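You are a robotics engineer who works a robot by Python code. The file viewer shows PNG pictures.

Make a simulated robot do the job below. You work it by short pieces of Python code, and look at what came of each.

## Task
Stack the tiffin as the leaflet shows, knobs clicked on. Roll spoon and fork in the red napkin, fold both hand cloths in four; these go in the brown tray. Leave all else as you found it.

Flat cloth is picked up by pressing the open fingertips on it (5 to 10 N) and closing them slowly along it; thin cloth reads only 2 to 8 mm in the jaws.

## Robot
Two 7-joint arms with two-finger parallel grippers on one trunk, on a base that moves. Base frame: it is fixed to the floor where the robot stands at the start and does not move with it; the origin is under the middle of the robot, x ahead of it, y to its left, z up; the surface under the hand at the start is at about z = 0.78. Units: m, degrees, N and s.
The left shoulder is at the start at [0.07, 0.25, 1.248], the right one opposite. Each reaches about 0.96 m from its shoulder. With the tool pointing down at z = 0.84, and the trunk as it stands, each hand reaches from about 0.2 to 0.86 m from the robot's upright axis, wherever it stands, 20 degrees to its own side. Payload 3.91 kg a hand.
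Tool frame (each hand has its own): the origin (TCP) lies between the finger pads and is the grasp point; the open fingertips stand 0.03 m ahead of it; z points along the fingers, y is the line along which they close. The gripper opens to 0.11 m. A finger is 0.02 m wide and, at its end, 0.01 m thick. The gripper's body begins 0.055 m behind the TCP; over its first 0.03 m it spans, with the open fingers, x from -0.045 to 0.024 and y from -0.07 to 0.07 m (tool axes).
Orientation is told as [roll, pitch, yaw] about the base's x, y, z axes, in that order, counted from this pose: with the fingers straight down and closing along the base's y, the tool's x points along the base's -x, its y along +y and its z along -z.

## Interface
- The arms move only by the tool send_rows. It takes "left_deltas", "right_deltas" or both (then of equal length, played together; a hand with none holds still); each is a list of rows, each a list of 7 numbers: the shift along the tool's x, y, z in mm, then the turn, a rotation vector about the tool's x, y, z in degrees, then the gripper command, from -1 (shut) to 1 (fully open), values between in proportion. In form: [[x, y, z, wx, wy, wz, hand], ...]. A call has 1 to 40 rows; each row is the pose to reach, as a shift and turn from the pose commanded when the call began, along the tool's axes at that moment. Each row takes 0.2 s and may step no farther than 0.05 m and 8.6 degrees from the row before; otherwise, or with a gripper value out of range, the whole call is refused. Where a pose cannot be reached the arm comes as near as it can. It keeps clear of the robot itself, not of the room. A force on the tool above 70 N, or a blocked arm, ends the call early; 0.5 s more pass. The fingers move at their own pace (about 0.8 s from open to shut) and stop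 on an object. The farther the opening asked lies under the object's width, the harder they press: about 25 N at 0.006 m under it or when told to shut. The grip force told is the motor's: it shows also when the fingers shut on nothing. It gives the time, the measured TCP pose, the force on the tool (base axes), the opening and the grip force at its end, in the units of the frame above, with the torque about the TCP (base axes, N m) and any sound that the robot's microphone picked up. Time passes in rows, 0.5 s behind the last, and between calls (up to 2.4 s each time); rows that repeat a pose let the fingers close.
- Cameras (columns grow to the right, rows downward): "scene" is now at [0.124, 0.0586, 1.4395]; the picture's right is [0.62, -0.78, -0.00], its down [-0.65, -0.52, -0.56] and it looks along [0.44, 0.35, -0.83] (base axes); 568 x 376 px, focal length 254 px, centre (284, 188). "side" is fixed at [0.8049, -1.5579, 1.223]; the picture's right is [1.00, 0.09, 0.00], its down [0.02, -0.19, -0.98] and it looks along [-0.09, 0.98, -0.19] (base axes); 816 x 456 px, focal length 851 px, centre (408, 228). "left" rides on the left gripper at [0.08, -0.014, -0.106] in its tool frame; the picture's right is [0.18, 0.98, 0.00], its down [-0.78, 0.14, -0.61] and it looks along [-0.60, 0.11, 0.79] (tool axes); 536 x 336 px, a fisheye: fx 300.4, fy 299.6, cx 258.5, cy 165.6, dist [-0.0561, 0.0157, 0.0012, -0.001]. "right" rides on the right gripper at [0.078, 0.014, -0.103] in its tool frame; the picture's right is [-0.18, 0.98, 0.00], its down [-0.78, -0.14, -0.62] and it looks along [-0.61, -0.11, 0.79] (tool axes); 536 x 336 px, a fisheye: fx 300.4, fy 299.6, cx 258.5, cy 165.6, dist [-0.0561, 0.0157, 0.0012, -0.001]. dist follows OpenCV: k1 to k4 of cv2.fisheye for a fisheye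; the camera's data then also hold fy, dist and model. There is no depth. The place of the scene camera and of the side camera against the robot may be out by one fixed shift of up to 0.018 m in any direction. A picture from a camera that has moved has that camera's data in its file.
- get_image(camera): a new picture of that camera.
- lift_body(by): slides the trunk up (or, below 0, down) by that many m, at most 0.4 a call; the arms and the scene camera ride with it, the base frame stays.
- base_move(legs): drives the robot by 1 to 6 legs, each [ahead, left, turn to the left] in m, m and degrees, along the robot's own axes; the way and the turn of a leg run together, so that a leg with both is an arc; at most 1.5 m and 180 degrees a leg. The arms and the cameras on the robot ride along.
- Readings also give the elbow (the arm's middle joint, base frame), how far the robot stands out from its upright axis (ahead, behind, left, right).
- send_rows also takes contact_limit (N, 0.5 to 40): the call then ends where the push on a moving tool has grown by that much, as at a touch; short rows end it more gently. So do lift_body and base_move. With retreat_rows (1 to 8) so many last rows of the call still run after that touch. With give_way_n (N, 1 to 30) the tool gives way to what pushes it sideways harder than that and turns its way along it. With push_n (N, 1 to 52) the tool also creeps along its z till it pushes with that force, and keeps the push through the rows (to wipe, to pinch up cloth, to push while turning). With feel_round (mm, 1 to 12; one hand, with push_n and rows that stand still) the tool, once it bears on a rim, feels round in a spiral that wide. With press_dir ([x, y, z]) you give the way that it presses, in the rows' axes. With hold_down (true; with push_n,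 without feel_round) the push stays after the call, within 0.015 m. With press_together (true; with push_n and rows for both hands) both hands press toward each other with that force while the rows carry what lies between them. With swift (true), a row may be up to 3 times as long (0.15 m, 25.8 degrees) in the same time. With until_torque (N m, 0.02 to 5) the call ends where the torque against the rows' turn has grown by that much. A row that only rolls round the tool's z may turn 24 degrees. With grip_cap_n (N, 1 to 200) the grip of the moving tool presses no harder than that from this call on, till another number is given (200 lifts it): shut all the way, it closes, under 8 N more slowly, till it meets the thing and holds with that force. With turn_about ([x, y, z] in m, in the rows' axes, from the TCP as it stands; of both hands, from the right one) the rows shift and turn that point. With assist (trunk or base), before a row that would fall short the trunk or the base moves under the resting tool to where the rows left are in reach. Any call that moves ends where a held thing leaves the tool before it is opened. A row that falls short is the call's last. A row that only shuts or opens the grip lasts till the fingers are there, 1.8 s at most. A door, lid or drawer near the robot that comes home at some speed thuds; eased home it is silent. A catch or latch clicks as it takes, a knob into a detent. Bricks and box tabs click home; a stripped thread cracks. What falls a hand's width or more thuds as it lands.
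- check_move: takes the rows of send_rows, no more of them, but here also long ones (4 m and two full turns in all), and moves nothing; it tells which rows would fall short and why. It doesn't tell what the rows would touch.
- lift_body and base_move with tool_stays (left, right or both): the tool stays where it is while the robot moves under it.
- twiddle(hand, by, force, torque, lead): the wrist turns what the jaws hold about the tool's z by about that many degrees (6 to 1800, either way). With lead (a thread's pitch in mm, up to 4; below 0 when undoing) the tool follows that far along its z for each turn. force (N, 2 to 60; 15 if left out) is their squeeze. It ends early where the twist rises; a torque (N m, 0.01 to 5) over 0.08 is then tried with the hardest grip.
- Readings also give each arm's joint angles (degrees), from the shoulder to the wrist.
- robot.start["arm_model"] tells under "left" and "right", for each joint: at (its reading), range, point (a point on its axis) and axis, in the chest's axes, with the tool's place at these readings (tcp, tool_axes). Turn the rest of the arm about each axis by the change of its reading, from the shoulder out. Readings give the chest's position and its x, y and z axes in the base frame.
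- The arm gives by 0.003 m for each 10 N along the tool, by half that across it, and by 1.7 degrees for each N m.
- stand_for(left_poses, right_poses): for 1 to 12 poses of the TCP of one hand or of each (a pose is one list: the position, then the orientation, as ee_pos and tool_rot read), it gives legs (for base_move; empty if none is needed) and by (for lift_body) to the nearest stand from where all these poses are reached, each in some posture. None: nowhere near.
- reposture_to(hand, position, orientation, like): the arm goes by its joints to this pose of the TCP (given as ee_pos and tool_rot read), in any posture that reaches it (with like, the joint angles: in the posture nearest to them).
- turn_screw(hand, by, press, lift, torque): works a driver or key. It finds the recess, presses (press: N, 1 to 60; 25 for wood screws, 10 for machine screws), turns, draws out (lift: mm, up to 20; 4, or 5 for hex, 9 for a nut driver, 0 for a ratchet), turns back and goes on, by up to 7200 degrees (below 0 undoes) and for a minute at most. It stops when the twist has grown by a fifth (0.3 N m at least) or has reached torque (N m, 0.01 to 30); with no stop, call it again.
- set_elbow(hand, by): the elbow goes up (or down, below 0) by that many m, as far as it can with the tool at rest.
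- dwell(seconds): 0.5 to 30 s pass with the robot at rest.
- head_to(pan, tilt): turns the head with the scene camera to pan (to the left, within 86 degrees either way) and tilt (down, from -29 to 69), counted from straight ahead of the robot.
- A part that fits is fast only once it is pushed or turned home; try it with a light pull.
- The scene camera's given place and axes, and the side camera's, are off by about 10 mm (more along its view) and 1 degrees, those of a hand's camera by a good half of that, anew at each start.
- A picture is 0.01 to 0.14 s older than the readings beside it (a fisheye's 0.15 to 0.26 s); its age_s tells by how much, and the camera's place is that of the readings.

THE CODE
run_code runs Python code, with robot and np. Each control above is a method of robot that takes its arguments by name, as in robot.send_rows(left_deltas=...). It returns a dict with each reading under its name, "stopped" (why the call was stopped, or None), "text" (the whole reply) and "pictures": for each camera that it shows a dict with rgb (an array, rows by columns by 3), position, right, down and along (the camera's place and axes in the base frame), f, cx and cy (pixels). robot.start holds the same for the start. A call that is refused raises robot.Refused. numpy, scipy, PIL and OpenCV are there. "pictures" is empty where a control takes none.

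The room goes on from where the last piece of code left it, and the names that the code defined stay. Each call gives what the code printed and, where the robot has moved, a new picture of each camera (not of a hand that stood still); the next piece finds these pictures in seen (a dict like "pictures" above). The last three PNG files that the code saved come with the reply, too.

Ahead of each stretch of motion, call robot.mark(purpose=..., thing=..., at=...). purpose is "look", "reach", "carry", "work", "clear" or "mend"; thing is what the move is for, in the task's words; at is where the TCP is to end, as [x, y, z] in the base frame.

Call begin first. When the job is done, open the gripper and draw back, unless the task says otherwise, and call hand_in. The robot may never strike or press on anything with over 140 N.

Request:
begin()

```text
The code runs in /workdir/runs/start0.
time_s: 0.0
left_ee_pos: [0.276, 0.4167, 0.9748]
left_tool_rot: [-0.1, 0.4, 0.0]
left_force: [0.0, 0.0, 0.0]
left_wrist_torque: [0.0, 0.0, 0.0]
left_grip_width: 0.11
left_gripper_force: 0.0
left_joint angles: [-30.9, 53.2, 30.3, 144.4, 66.3, -111.5, 30.6]
left_elbow: [-0.0341, 0.5759, 1.04]
right_ee_pos: [0.4153, 0.0686, 0.9292]
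right_tool_rot: [0.2, 0.6, 0.1]
right_force: [0.0, 0.0, 0.0]
right_wrist_torque: [0.0, 0.0, 0.0]
right_grip_width: 0.11
right_gripper_force: 0.0
right_joint angles: [62.6, 10.1, -83.1, 108.2, -114.9, 99.3, -85.8]
right_elbow: [0.424, -0.3, 1.0671]
trunk travel left (down, up): [-0.683, 0.257]
robot x, y, heading: [0.0016, 0.0005, -0.1]
stands out: [0.5, 0.29, 0.66, 0.36]
chest position: [0.0029, 0.0021, 1.2474]
chest axes: [[1.0, 0.0, -0.0024], [0.0, 1.0, -0.0016], [0.0024, 0.0016, 1.0]]
head pan, tilt: [38.5, 55.6]
at 0 s; pictures: scene, right, left, side
```

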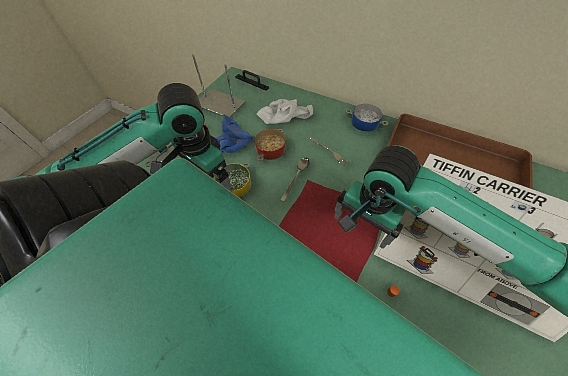

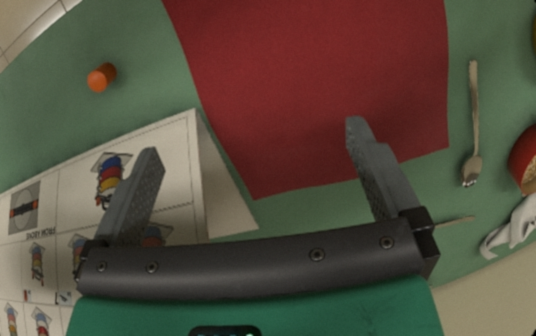

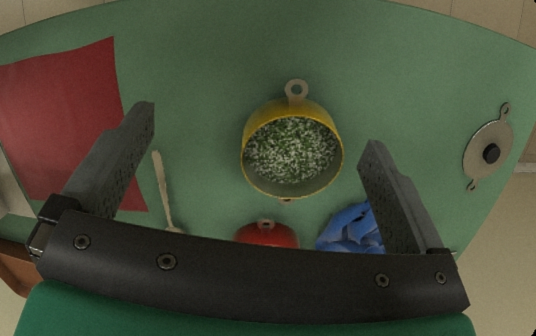

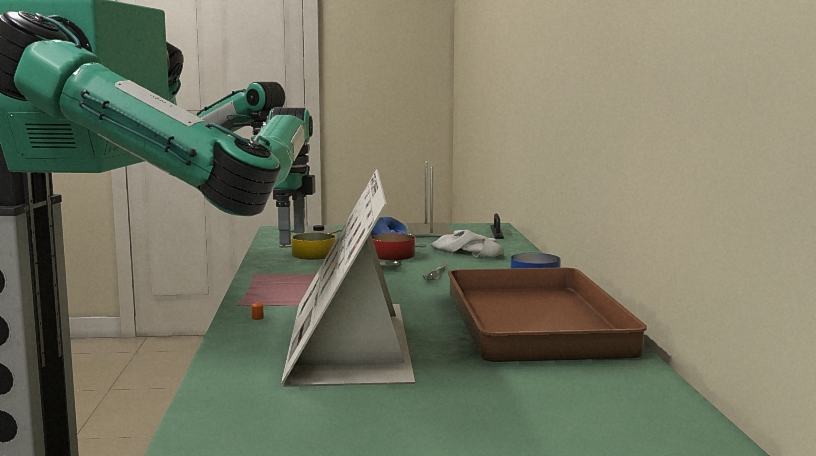

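```python
from PIL import Image
import cv2, json
print(robot.start.keys())
for k,v in robot.start['pictures'].items():
    print(k, {a:(b if a!='rgb' else b.shape) for a,b in v.items()})
def save(img,name,box=None,s=3):
    im=Image.fromarray(img)
    if box: im=im.crop(box)
    im=im.resize((int(im.width*s),int(im.height*s)),Image.LANCZOS)
    im.save(name)
P=robot.start['pictures']
save(P['scene']['rgb'],'a.png',(340,120,568,376),5)
save(P['scene']['rgb'],'b.png',(160,40,420,260),5)
print(robot.start['arm_model'])
print([m for m in dir(robot) if not m.startswith('_')])
```

```text
dict_keys(['stopped', 'text', 'time_s', 'left_ee_pos', 'left_tool_rot', 'left_force', 'left_wrist_torque', 'left_grip_width', 'left_gripper_force', 'left_joint angles', 'left_elbow', 'right_ee_pos', 'right_tool_rot', 'right_force', 'right_wrist_torque', 'right_grip_width', 'right_gripper_force', 'right_joint angles', 'right_elbow', 'trunk travel left (down, up)', 'robot x, y, heading', 'stands out', 'chest position', 'chest axes', 'head pan, tilt', 'pictures', 'arm_model'])
scene {'position': array([0.124 , 0.0586, 1.4395]), 'right': array([ 6.230e-01, -7.822e-01, -2.000e-04]), 'down': array([-0.6467, -0.515 , -0.5626]), 'along': array([ 0.4399,  0.3507, -0.8267]), 'f': 254.3, 'cx': 284.0, 'cy': 188.0, 'age_s': 0.045, 'rgb': (376, 568, 3)}
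right {'position': array([0.3387, 0.0821, 1.0327]), 'right': array([0.1755, 0.9844, 0.0015]), 'down': array([ 0.782 , -0.1404,  0.6073]), 'along': array([ 0.5981, -0.1053, -0.7945]), 'f': 300.4, 'cx': 258.5, 'cy': 165.6, 'fy': 299.6, 'dist': array([-0.0561,  0.0157,  0.0012, -0.001 ]), 'model': 'fisheye', 'age_s': 0.203, 'rgb': (336, 536, 3)}
left {'position': array([0.1959, 0.4017, 1.0812]), 'right': array([-1.783e-01,  9.840e-01, -2.000e-04]), 'down': array([0.7806, 0.1415, 0.6087]), 'along': array([ 0.599 ,  0.1083, -0.7934]), 'f': 300.4, 'cx': 258.5, 'cy': 165.6, 'fy': 299.6, 'dist': array([-0.0561,  0.0157,  0.0012, -0.001 ]), 'model': 'fisheye', 'age_s': 0.185, 'rgb': (336, 536, 3)}
side {'position': array([ 0.8049, -1.5579,  1.223 ]), 'right': array([0.9956, 0.0941, 0.    ]), 'down': array([ 0.0181, -0.1918, -0.9813]), 'along': array([-0.0924,  0.9769, -0.1927]), 'f': 850.9, 'cx': 408.0, 'cy': 228.0, 'age_s': 0.101, 'rgb': (456, 816, 3)}
{'left': {'at': [-30.9, 53.2, 30.35, 144.35, 66.26, -111.48, 30.62], 'range': [[-66.0, 170.0], [-23.0, 147.0], [-147.0, 147.0], [2.0, 144.0], [-164.0, 164.0], [-115.0, 115.0], [-172.0, 172.0]], 'point': [[0.067, 0.1724, 0.0008], [0.067, 0.248, 0.0009], [0.0302, 0.3441, -0.0607], [-0.0366, 0.5746, -0.2064], [0.0702, 0.5327, -0.1709], [0.2719, 0.4132, -0.0796], [0.2717, 0.4133, -0.1346]], 'axis': [[0.0, -1.0, -0.0016], [0.8593, 0.0008, -0.5115], [0.3064, -0.8015, 0.5135], [0.0807, -0.5156, -0.853], [-0.8018, 0.4748, -0.3629], [-0.5095, -0.8605, -0.0001], [0.003, -0.0019, 1.0]], 'slides': [False, False, False, False, False, False, False], 'tcp': [0.2713, 0.4136, -0.2696], 'tool_axes': [[-1.0, 0.0003, 0.003], [0.0003, 1.0, 0.0019], [-0.003, 0.0019, -1.0]]}, 'right': {'at': [62.61, 10.07, -83.06, 108.17, -114.94, 99.3, -85.78], 'range':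 [[-66.0, 170.0], [-23.0, 147.0], [-147.0, 147.0], [2.0, 144.0], [-164.0, 164.0], [-115.0, 115.0], [-172.0, 172.0]], 'point': [[0.067, -0.1764, 0.0002], [0.067, -0.252, 0.0001], [0.172, -0.2729, -0.0541], [0.4213, -0.3021, -0.1798], [0.4305, -0.1829, -0.1682], [0.412, 0.0643, -0.1258], [0.4117, 0.0647, -0.1808]], 'axis': [[0.0, -1.0, -0.0016], [-0.458, 0.0015, -0.889], [0.8753, -0.174, -0.4512], [0.4358, -0.1205, 0.8919], [-0.0738, 0.9829, 0.1688], [-0.9971, -0.0756, 0.0043], [-0.0048, 0.0069, -1.0]], 'slides': [False, False, False, False, False, False, False], 'tcp': [0.411, 0.0656, -0.3157], 'tool_axes': [[-1.0, -0.002, 0.0048], [-0.002, 1.0, 0.0069], [-0.0048, 0.0069, -1.0]]}}
['Refused', 'start']
at 0 s; pictures: a.png, b.png
```

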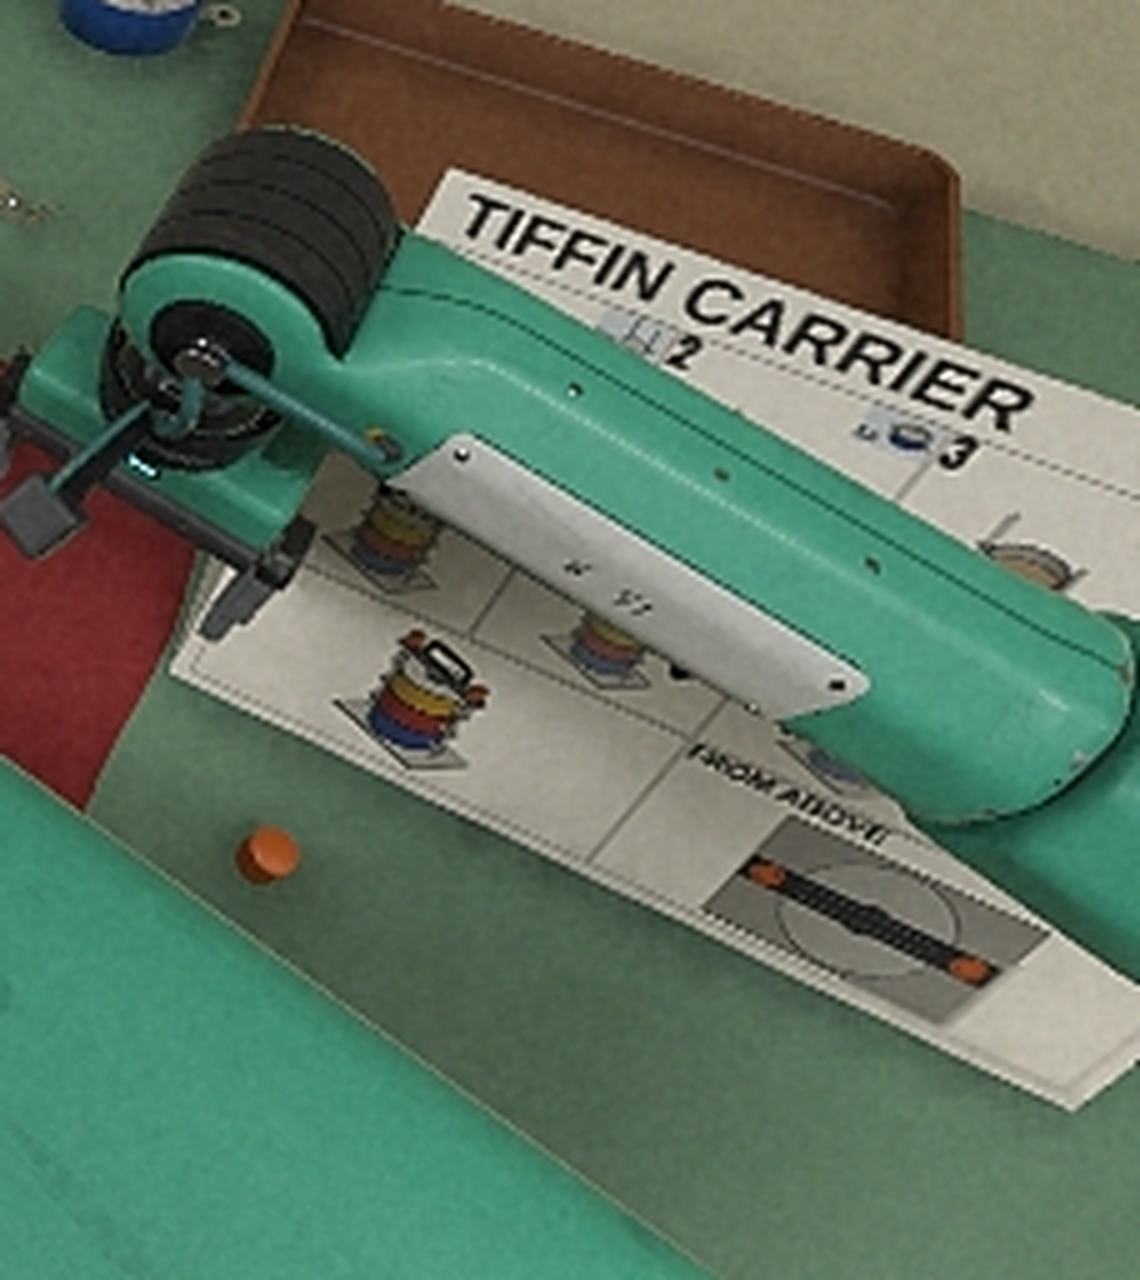

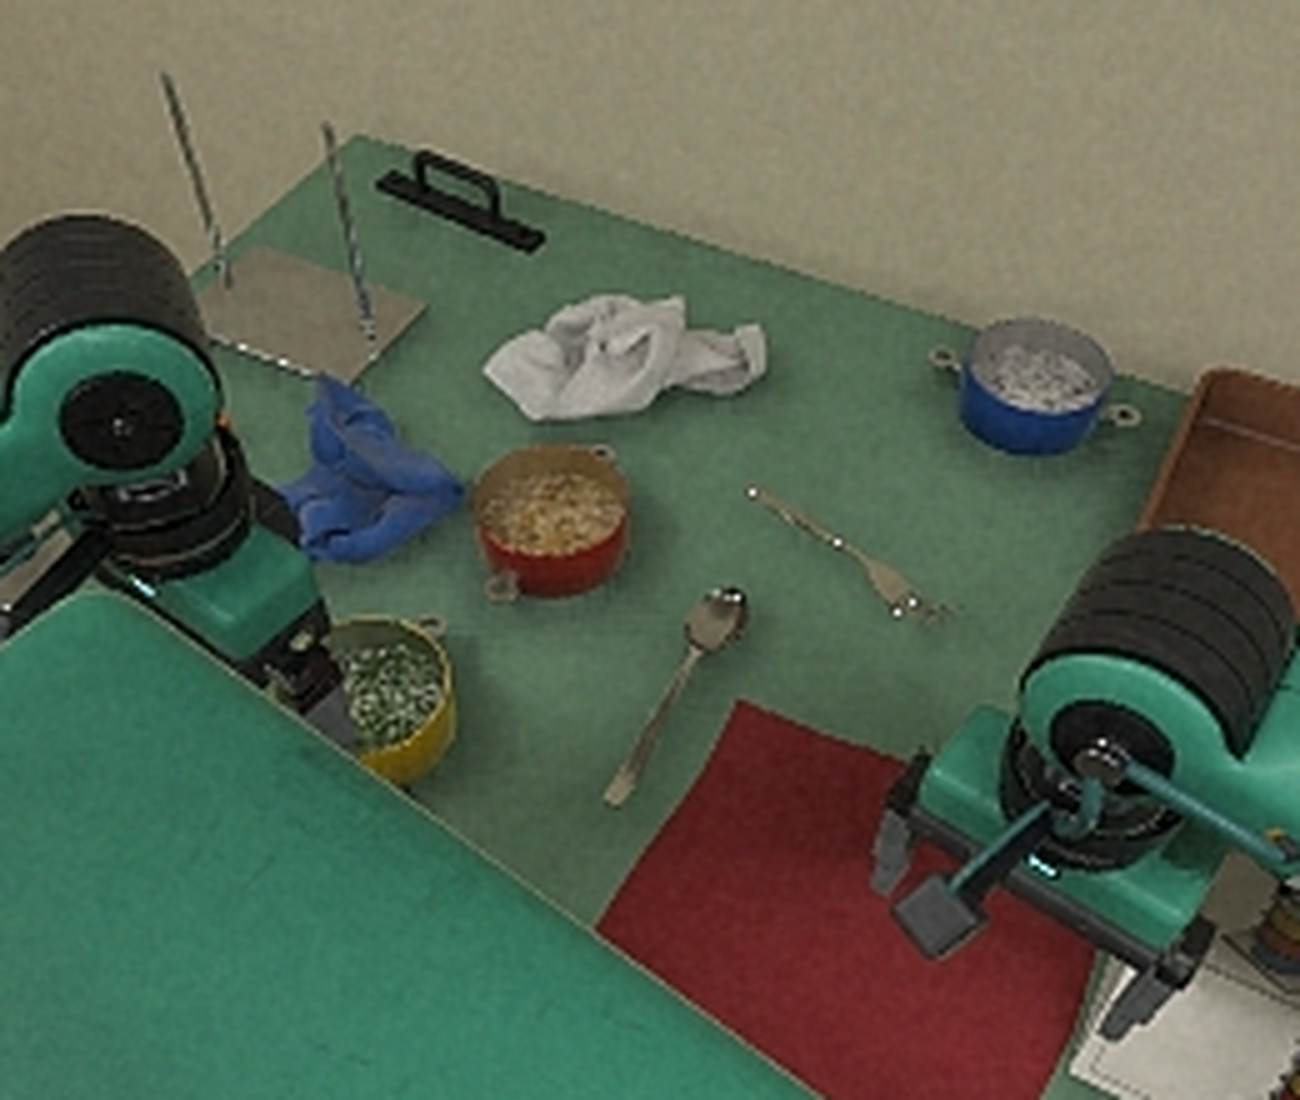

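```python
import datetime
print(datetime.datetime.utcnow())
def grab(cam,n=1):
    ims=[];
    for i in range(n):
        r=robot.get_image(camera=cam)
        p=r['pictures'][cam]
        ims.append(p['rgb'].astype(float))
    p=dict(p); p['rgb']=np.clip(np.mean(ims,0)+0.5,0,255).astype(np.uint8)
    return p
r=robot.get_image(camera='right'); print(r['text'])
R0=grab('right',4); L0=grab('left',4); S0=grab('scene',4); D0=grab('side',4)
save(R0['rgb'],'a.png',None,3)
save(L0['rgb'],'b.png',None,3)
save(D0['rgb'],'c.png',(220,140,680,400),3.5)
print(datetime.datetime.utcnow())
```

```text
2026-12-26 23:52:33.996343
taken
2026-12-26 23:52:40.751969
at 0 s; pictures: a.png, b.png, c.png
```

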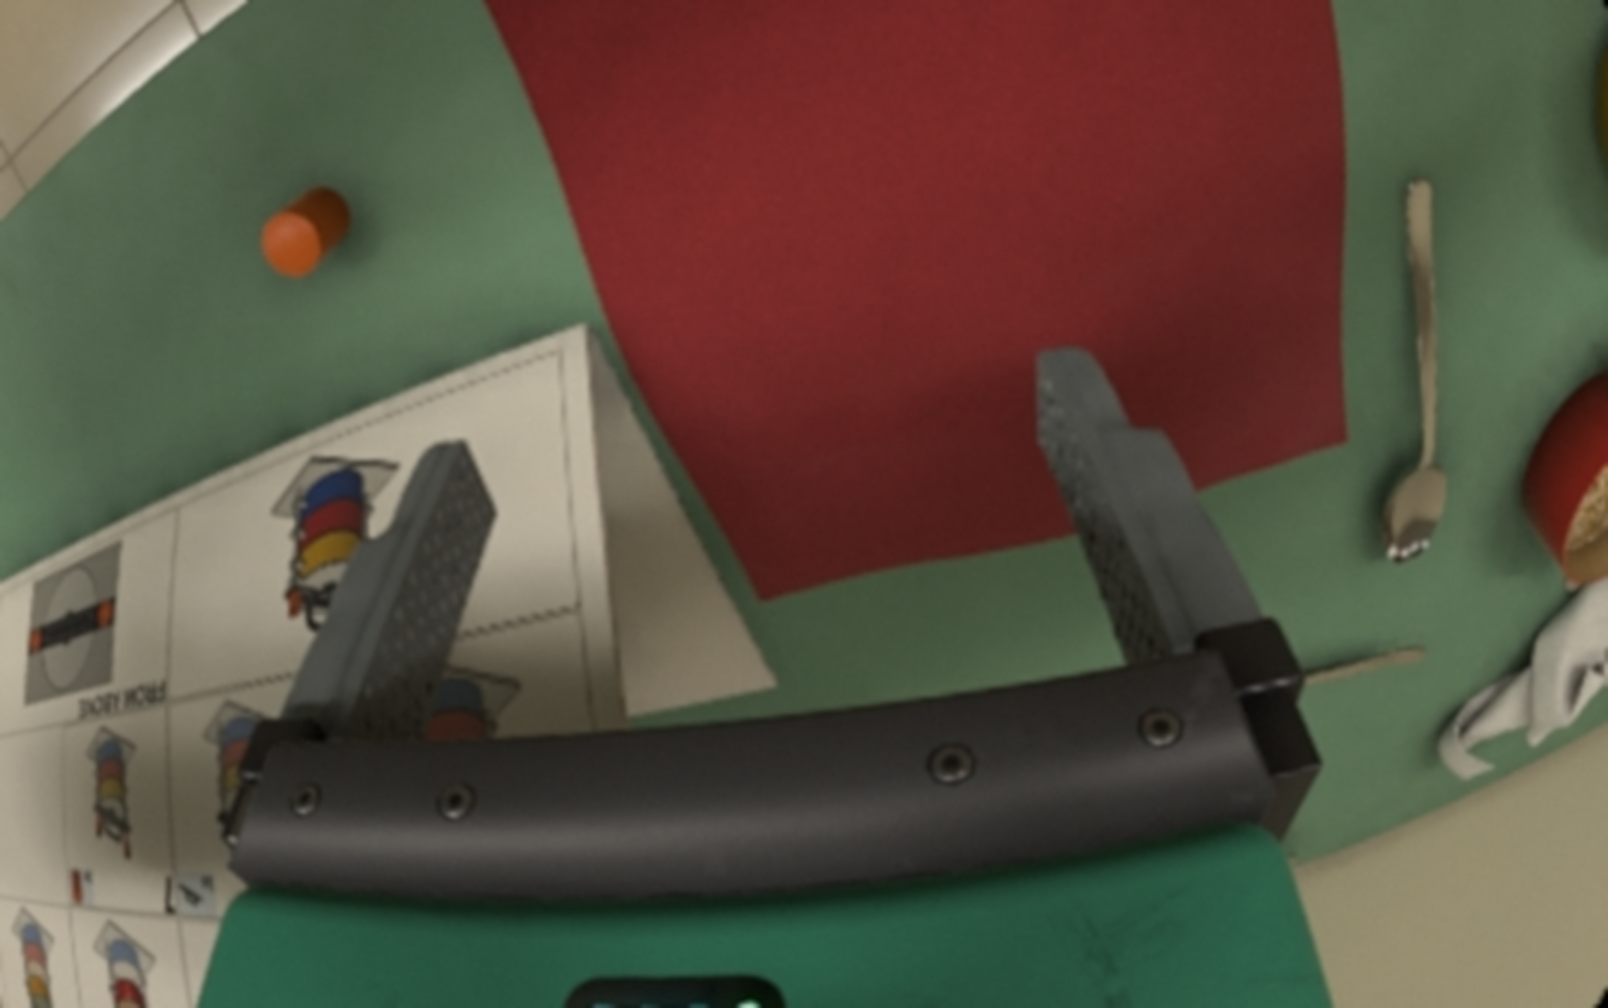

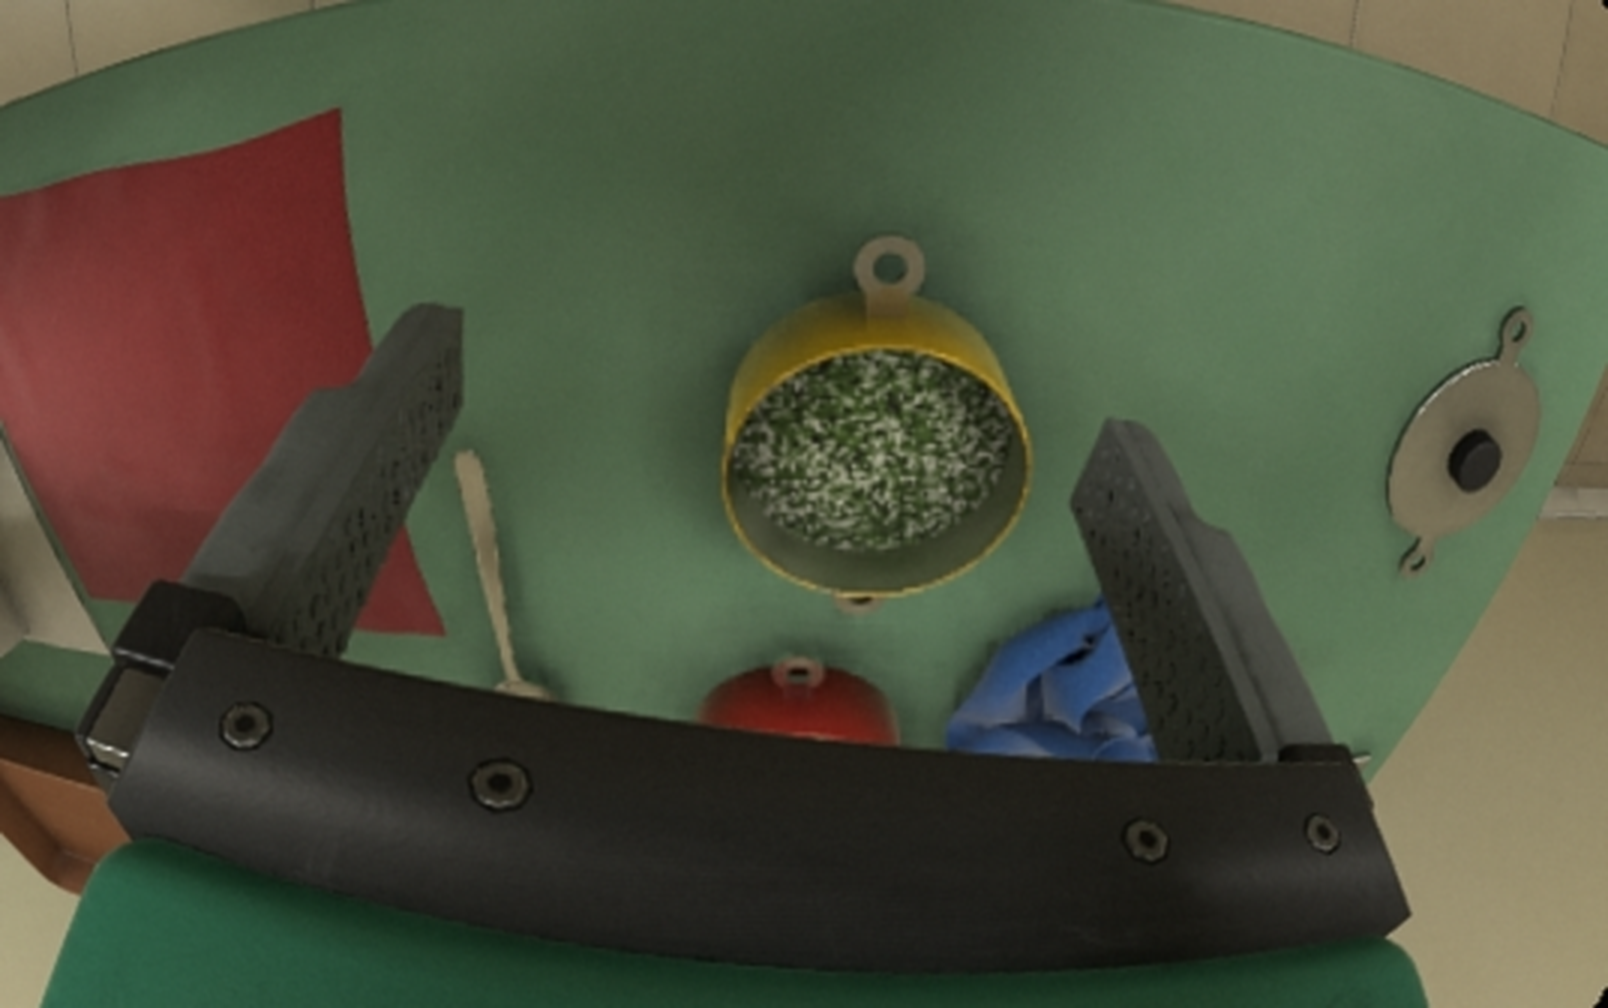

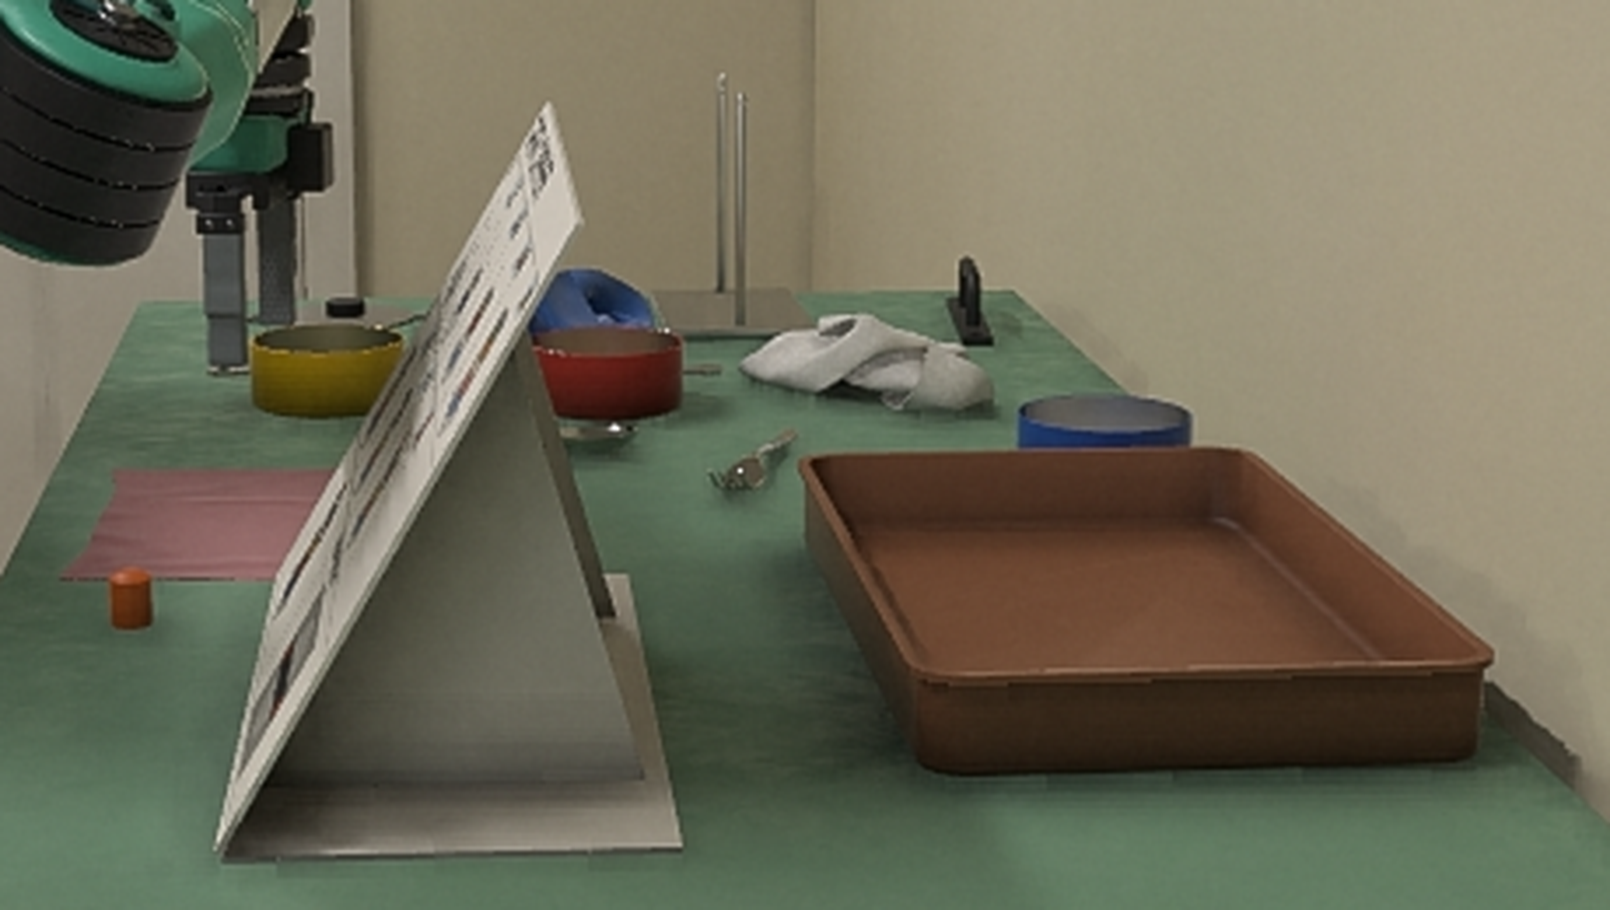

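```python
from scipy.spatial.transform import Rotation as Rot
np.set_printoptions(precision=4,suppress=True,linewidth=160)
def camR(p): return np.array([p['right'],p['down'],p['along']],float)
def proj(p,X):
    X=np.asarray(X,float); c=(X-np.asarray(p['position']))@camR(p).T
    if p.get('model')=='fisheye':
        r=np.hypot(c[...,0],c[...,1]); th=np.arctan2(r,c[...,2]); k=p['dist']
        td=th*(1+k[0]*th**2+k[1]*th**4+k[2]*th**6+k[3]*th**8)
        s=td/np.maximum(r,1e-9)
        u=p['f']*c[...,0]*s+p['cx']; v=p['fy']*c[...,1]*s+p['cy']
        bad=th>1.3
    else:
        u=p['f']*c[...,0]/c[...,2]+p['cx']; v=p['f']*c[...,1]/c[...,2]+p['cy']; bad=c[...,2]<=0
    u=np.where(bad,-1e4,u); v=np.where(bad,-1e4,v)
    return np.stack([u,v],-1)
def ray(p,uv):
    uv=np.asarray(uv,float)
    if p.get('model')=='fisheye':
        x=(uv[...,0]-p['cx'])/p['f']; y=(uv[...,1]-p['cy'])/p['fy']; td=np.hypot(x,y); th=td.copy(); k=p['dist']
        for i in range(20):
            f=th*(1+k[0]*th**2+k[1]*th**4+k[2]*th**6+k[3]*th**8)-td
            d=1+3*k[0]*th**2+5*k[1]*th**4+7*k[2]*th**6+9*k[3]*th**8
            th=th-f/d
        s=np.sin(th)/np.maximum(td,1e-9); c=np.stack([x*s,y*s,np.cos(th)],-1)
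    else:
        c=np.stack([(uv[...,0]-p['cx'])/p['f'],(uv[...,1]-p['cy'])/p['f'],np.ones(uv.shape[:-1])],-1)
        c/=np.linalg.norm(c,axis=-1,keepdims=True)
    return c@camR(p)
def onz(p,uv,z=0.78):
    d=ray(p,uv); o=np.asarray(p['position']); t=(z-o[2])/d[...,2]
    return o+d*np.asarray(t)[...,None]
def tri(obs):
    A=np.zeros((3,3)); b=np.zeros(3)
    for p,uv in obs:
        d=ray(p,uv); M=np.eye(3)-np.outer(d,d); A+=M; b+=M@np.asarray(p['position'])
    X=np.linalg.solve(A,b)
    return X,[np.round(proj(p,X)-uv,1) for p,uv in obs]
def top(p,name=None,xr=(0.15,1.05),yr=(-0.6,1.0),z=0.78,res=0.001,grid=0.1,marks=None):
    # picture: up=+x, left=+y
    xs=np.arange(xr[1],xr[0],-res); ys=np.arange(yr[1],yr[0],-res)
    Y,X=np.meshgrid(ys,xs); uv=proj(p,np.stack([X,Y,np.full_like(X,z)],-1)).astype(np.float32)
    im=cv2.remap(p['rgb'],uv[...,0]-PO,uv[...,1]-PO,cv2.INTER_CUBIC)
    im=np.ascontiguousarray(im)
    if name:
        o=im.copy()
        for x in np.arange(np.ceil(xr[0]/grid)*grid,xr[1],grid):
            v=int(round((xr[1]-x)/res)); cv2.line(o,(0,v),(o.shape[1],v),(255,255,0),1)
        for y in np.arange(np.ceil(yr[0]/grid)*grid,yr[1],grid):
            u=int(round((yr[1]-y)/res)); cv2.line(o,(u,0),(u,o.shape[0]),(255,255,0),1)
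        o=cv2.addWeighted(o,0.35,im,0.65,0)
        for x in np.arange(np.ceil(xr[0]/grid)*grid,xr[1],grid):
            v=int(round((xr[1]-x)/res)); cv2.putText(o,'%.2f'%x,(2,v-2),0,0.45,(255,255,255),1)
        for y in np.arange(np.ceil(yr[0]/grid)*grid,yr[1],grid):
            u=int(round((yr[1]-y)/res)); cv2.putText(o,'%.2f'%y,(u+2,12),0,0.45,(255,255,255),1)
        if marks is not None:
            for m in marks:
                cv2.drawMarker(o,(int(round((yr[1]-m[1])/res)),int(round((xr[1]-m[0])/res))),(255,0,255),cv2.MARKER_CROSS,12,1)
        Image.fromarray(o).save(name)
    return im
PO=0.0
top(S0,'a.png',xr=(0.1,1.15),yr=(-0.6,1.1),res=0.0011)
top(L0,'b.png',xr=(0.1,1.15),yr=(-0.6,1.1),res=0.0011)
top(R0,'c.png',xr=(0.1,1.15),yr=(-0.6,1.1),res=0.0011)
```

```text
at 0 s; pictures: a.png, b.png, c.png
```

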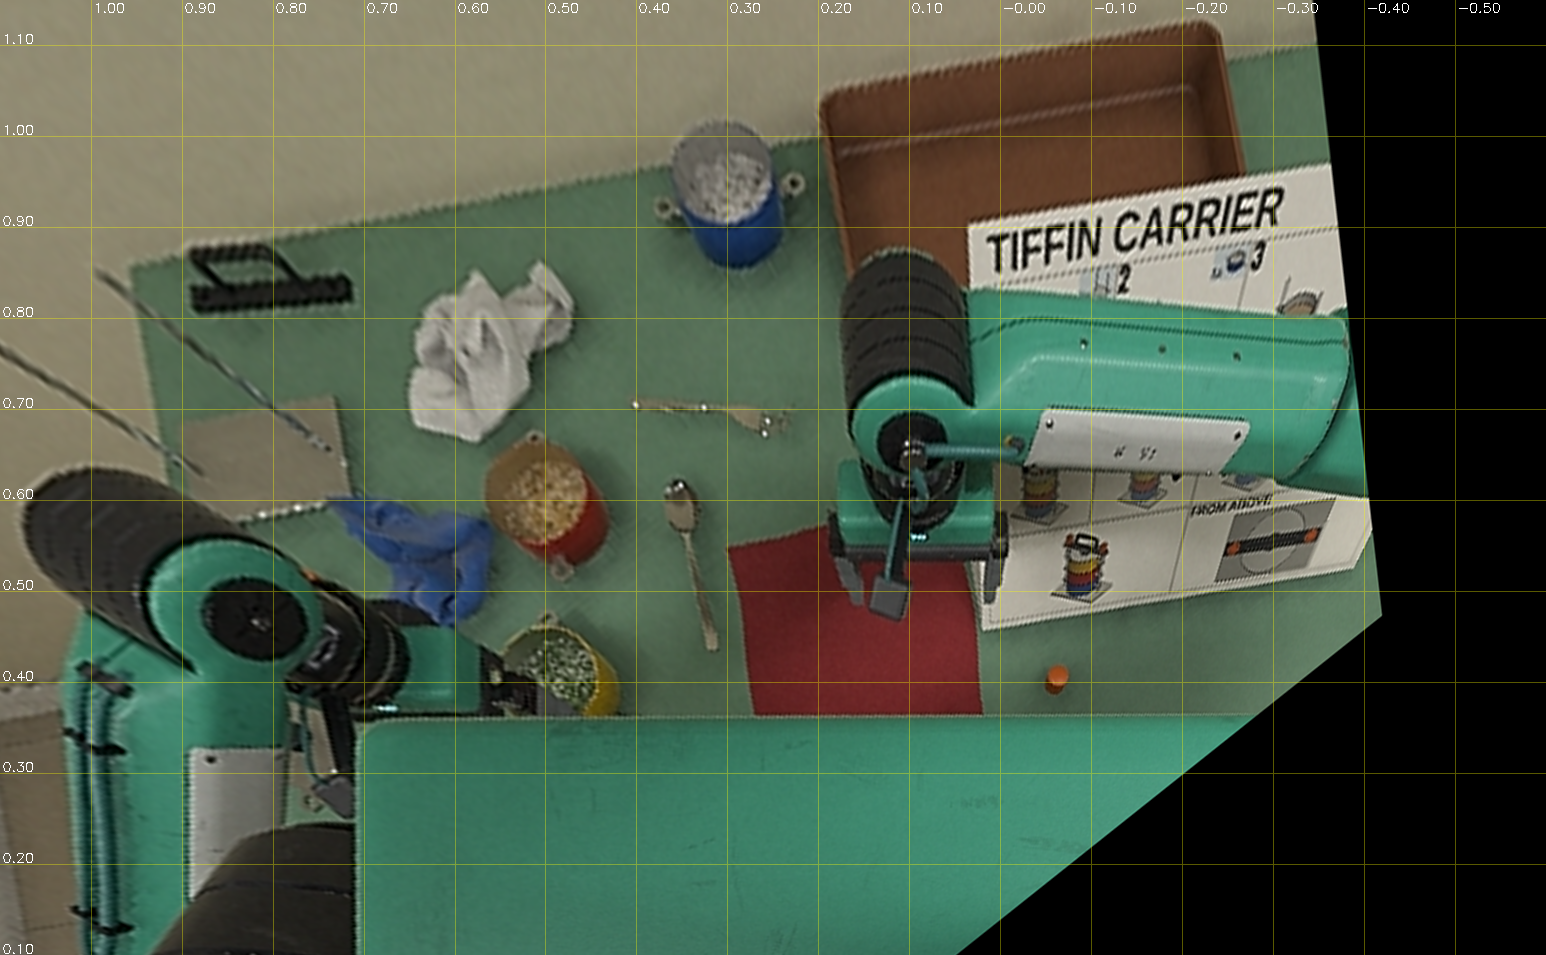

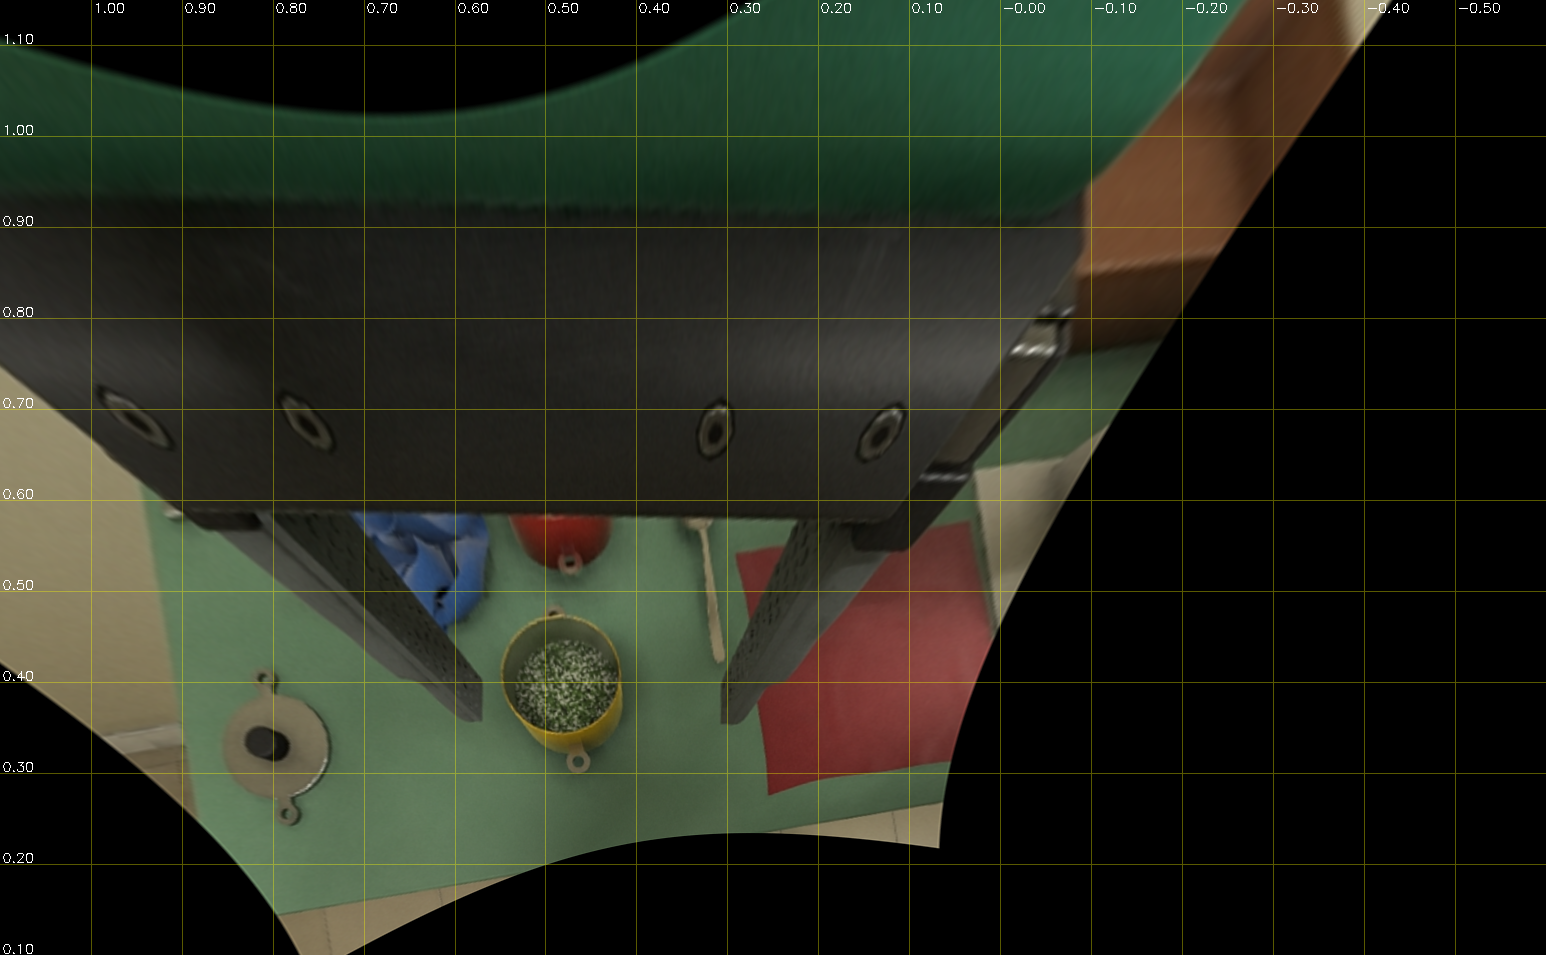

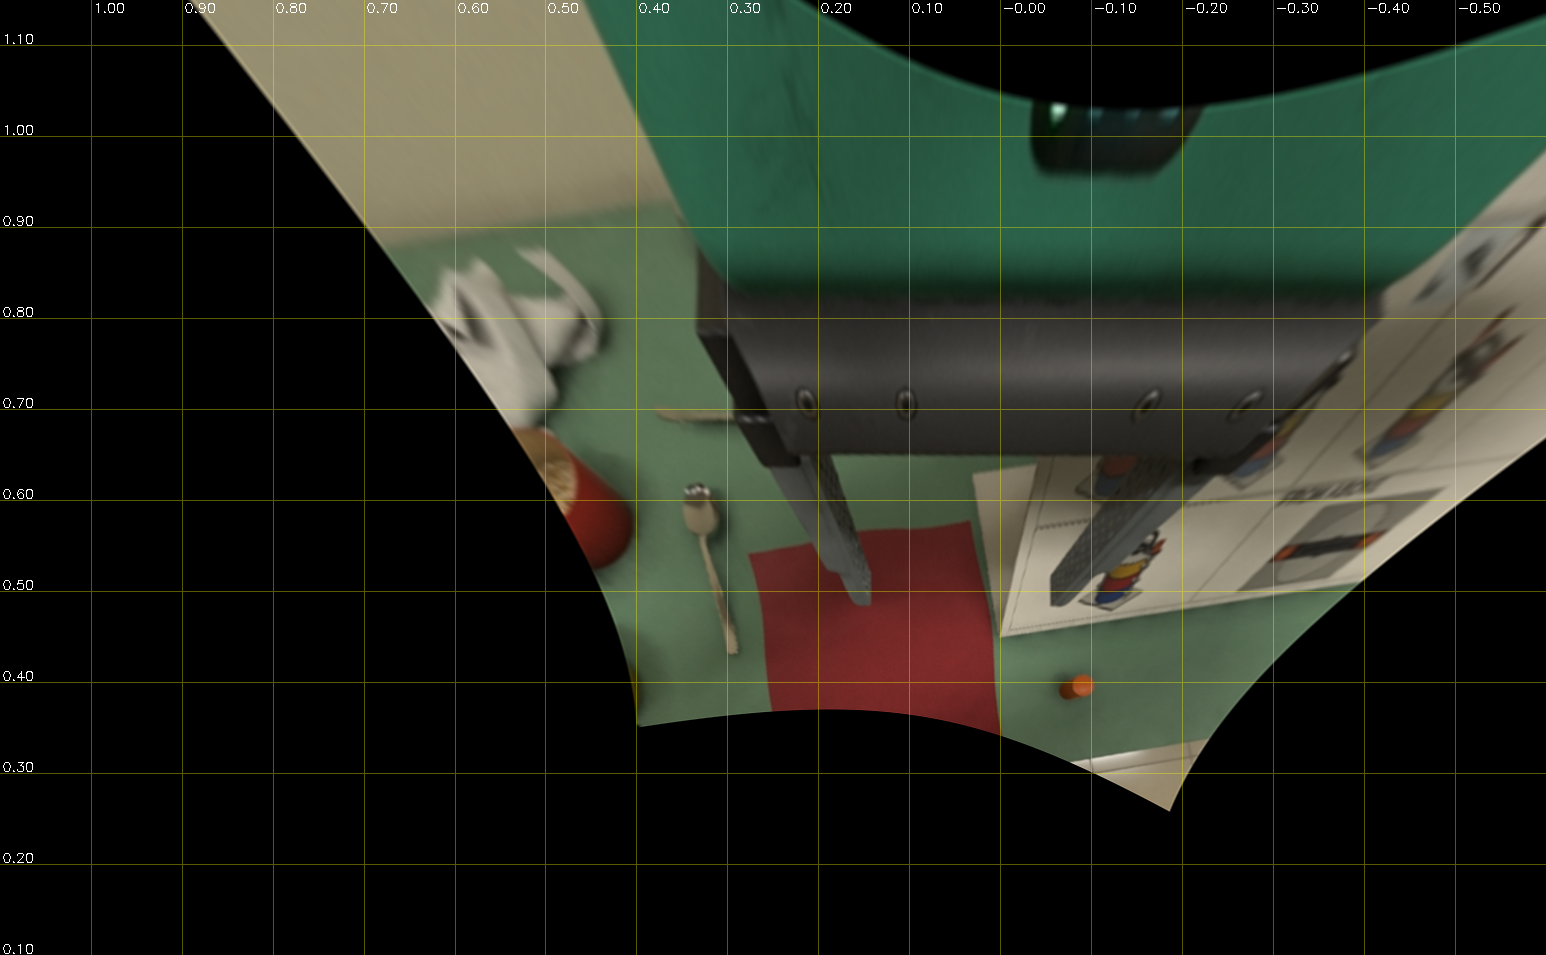

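```python
import pickle, os
from scipy.optimize import least_squares
from scipy.spatial.transform import Slerp
RD=np.diag([-1.,1.,-1.])
def rpy2R(rpy): return Rot.from_euler('xyz',rpy,degrees=True).as_matrix()@RD
def R2rpy(R): return Rot.from_matrix(R@RD).as_euler('xyz',degrees=True)
def Rax(ax,deg):
    ax=np.asarray(ax,float); return Rot.from_rotvec(ax/np.linalg.norm(ax)*np.radians(deg)).as_matrix()
def Ryaw(y): return rpy2R([0,0,y])
ST=dict(robot.start)
GR={'left':1.0,'right':1.0}
LOG=[]
def upd(r,show=True):
    for k,v in r.items():
        if k not in('pictures','text','stopped'): ST[k]=v
    ST['last']=r
    if show:
        print('t',r.get('time_s'),'stopped:',r.get('stopped'))
        for l in r['text'].split('\n'):
            if not any(l.startswith(s) for s in ('left_','right_','time_s','trunk','robot x','stands','chest','head pan')): print('   >',l)
    return r
def pose(h): return np.array(ST[h+'_ee_pos'],float), rpy2R(ST[h+'_tool_rot'])
def info(*hs):
    for h in hs or ('left','right'):
        print(h,'p',ST[h+'_ee_pos'],'rot',ST[h+'_tool_rot'],'F',ST[h+'_force'],'T',ST[h+'_wrist_torque'],'w',ST[h+'_grip_width'],'gf',ST[h+'_gripper_force'],'\n    q',ST[h+'_joint angles'],'elbow',ST[h+'_elbow'])
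def g_of(w): return float(np.clip(w/0.055-1,-1,1))
def to_rows(h,seq,ref=None):
    p0,R0_=ref if ref is not None else pose(h)
    return [list(map(float,np.r_[R0_.T@(np.asarray(p)-p0)*1000,Rot.from_matrix(R0_.T@R).as_rotvec(degrees=True),np.clip(g,-1,1)])) for p,R,g in seq]
def dense(start,wps,blend=0.05):
    # wps: (p,R,g[,blend]); returns finely sampled path with rounded corners
    P=[np.asarray(start[0],float)];Rs=[start[1]];G=[start[2]];B=[0]
    for w in wps:
        P.append(np.asarray(w[0],float) if w[0] is not None else P[-1]); Rs.append(w[1] if w[1] is not None else Rs[-1]); G.append(w[2] if w[2] is not None else G[-1]); B.append(w[3] if len(w)>3 else blend)
    n=len(P)
    def lerp(a,b,t):
        return (a[0]+(b[0]-a[0])*t, a[1]@Rot.from_rotvec(Rot.from_matrix(a[1].T@b[1]).as_rotvec()*t).as_matrix(), a[2]+(b[2]-a[2])*t)
    N=list(zip(P,Rs,G)); out=[N[0]]; cur=N[0]
    for i in range(1,n):
        if i<n-1 and B[i]>0:
            l1=max(np.linalg.norm(P[i]-P[i-1]),1e-6); l2=max(np.linalg.norm(P[i+1]-P[i]),1e-6)
            a=lerp(N[i],N[i-1],min(0.5,B[i]/l1)); b=lerp(N[i],N[i+1],min(0.5,B[i]/l2))
            for t in np.linspace(0,1,41)[1:]: out.append(lerp(cur,a,t))
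            for t in np.linspace(0,1,31)[1:]: out.append(lerp(lerp(a,N[i],t),lerp(N[i],b,t),t))
            cur=b
        else:
            for t in np.linspace(0,1,41)[1:]: out.append(lerp(cur,N[i],t))
            cur=N[i]
    return out
def timed(path,v=0.04,w=7.5,n=None,ramp=2.0):
    ds=[max(np.linalg.norm(b[0]-a[0])/v, np.degrees(Rot.from_matrix(a[1].T@b[1]).magnitude())/w, abs(b[2]-a[2])/0.8,1e-9) for a,b in zip(path[:-1],path[1:])]
    s=np.r_[0,np.cumsum(ds)]; L=s[-1]
    if n is None: n=max(2,int(np.ceil(L+min(ramp,L))))
    r=min(ramp,n/2); t=np.linspace(0,n,2001); vel=np.minimum(1,np.minimum(t,n-t)/max(r,1e-6)); c=np.r_[0,np.cumsum((vel[1:]+vel[:-1])/2)]; c=c/c[-1]*L
    out=[]
    for k in range(1,n+1):
        sk=np.interp(k,t,c); i=min(np.searchsorted(s,sk,side='right')-1,len(path)-2); f=np.clip((sk-s[i])/(s[i+1]-s[i]),0,1); a,b=path[i],path[i+1]
        out.append((a[0]+(b[0]-a[0])*f,a[1]@Rot.from_rotvec(Rot.from_matrix(a[1].T@b[1]).as_rotvec()*f).as_matrix(),a[2]+(b[2]-a[2])*f))
    return out
def plan(h,wps,v=0.04,w=7.5,n=None,blend=0.05,start=None,ramp=2.0):
    st=start if start is not None else (*pose(h),GR[h])
    return timed(dense(st,wps,blend),v,w,n,ramp)
def run(seqs,show=True,**kw):
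    n=max(len(s) for s in seqs.values()); seqs={h:list(s)+[s[-1]]*(n-len(s)) for h,s in seqs.items()}
    ref={h:pose(h) for h in seqs}; k=0; nch=int(np.ceil(n/40)); m=int(np.ceil(n/nch))
    while k<n:
        args={h+'_deltas':to_rows(h,s[k:k+m],ref[h]) for h,s in seqs.items()}
        r=upd(robot.send_rows(**args,**kw),show)
        for h,s in seqs.items():
            e=s[min(k+m,n)-1]; GR[h]=float(e[2]); ref[h]=(np.asarray(e[0]),e[1])
        k+=m
        if r['stopped']: break
    if show: info(*seqs.keys())
    return r
def go(h,wps,v=0.04,w=7.5,n=None,blend=0.05,hold=0,**kw):
    s=plan(h,wps,v,w,n,blend); return run({h:s+[s[-1]]*hold},**kw)
def go2(L,Rr,v=0.04,w=7.5,blend=0.05,hold=0,**kw):
    n=max(len(plan('left',L,v,w,None,blend)),len(plan('right',Rr,v,w,None,blend)))
    a=plan('left',L,v,w,n,blend); b=plan('right',Rr,v,w,n,blend)
    return run({'left':a+[a[-1]]*hold,'right':b+[b[-1]]*hold},**kw)
def chk(seqs):
    n=max(len(s) for s in seqs.values()); idx=np.unique(np.round(np.linspace(0,n-1,min(n,40))).astype(int))
    args={h+'_deltas':to_rows(h,[s[min(i,len(s)-1)] for i in idx]) for h,s in seqs.items()}
    r=robot.check_move(**args); print(r['text']); return r
def snap(cam,n=3,tag=''):
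    p=grab(cam,n); p['tag']=tag; p['cam']=cam
    p['st']={k:v for k,v in ST.items() if k not in('last','pictures','arm_model','text')}
    LOG.append(p); return p
for p,c in ((L0,'left'),(R0,'right'),(S0,'scene'),(D0,'side')):
    p['cam']=c; p['tag']='start'; p['st']={k:v for k,v in ST.items() if k not in('last','pictures','arm_model','text')}; LOG.append(p)
for h,p in (('left',L0),('right',R0)):
    t,R=pose(h); print(R.T@(p['position']-t), camR(p)@R)
def zoom(p,name,box,s=6,pts=None,lines=None,tick=10,gain=1.0):
    x0,y0,x1,y1=[int(round(b)) for b in box]
    M=np.array([[s,0,-x0*s],[0,s,-y0*s]],float)
    im=cv2.warpAffine(p['rgb'],M,(int((x1-x0)*s),int((y1-y0)*s)),flags=cv2.INTER_CUBIC)
    if gain!=1: im=np.clip(im.astype(float)*gain,0,255).astype(np.uint8)
    for x in range((x0//tick+1)*tick,x1,tick):
        cv2.line(im,(int((x-x0)*s),0),(int((x-x0)*s),8),(255,255,0),1); cv2.putText(im,str(x),(int((x-x0)*s)-10,20),0,0.38,(255,255,0),1)
    for y in range((y0//tick+1)*tick,y1,tick):
        cv2.line(im,(0,int((y-y0)*s)),(8,int((y-y0)*s)),(255,255,0),1); cv2.putText(im,str(y),(10,int((y-y0)*s)+4),0,0.38,(255,255,0),1)
    if pts is not None:
        for q in np.asarray(pts).reshape(-1,2): cv2.drawMarker(im,(int(round((q[0]-x0)*s)),int(round((q[1]-y0)*s))),(255,0,255),cv2.MARKER_CROSS,9,1)
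    if lines is not None:
        for l in lines: cv2.polylines(im,[np.round((np.asarray(l)-[x0,y0])*s).astype(np.int32)],False,(0,255,255),1)
    Image.fromarray(im).save(name)
zoom(L0,'a.png',(220,65,370,245),7)
zoom(L0,'b.png',(450,90,530,200),10,gain=1.3)
zoom(D0,'c.png',(280,150,580,290),5,tick=20)
```

```text
[ 0.0808 -0.0152 -0.1058] [[ 0.1783  0.984  -0.0003]
 [-0.7763  0.1404 -0.6144]
 [-0.6045  0.1097  0.789 ]]
[ 0.0777  0.014  -0.1026] [[-0.1772  0.9841  0.0001]
 [-0.7754 -0.1396 -0.6159]
 [-0.6062 -0.1091  0.7878]]
at 0 s; pictures: a.png, b.png, c.png
```

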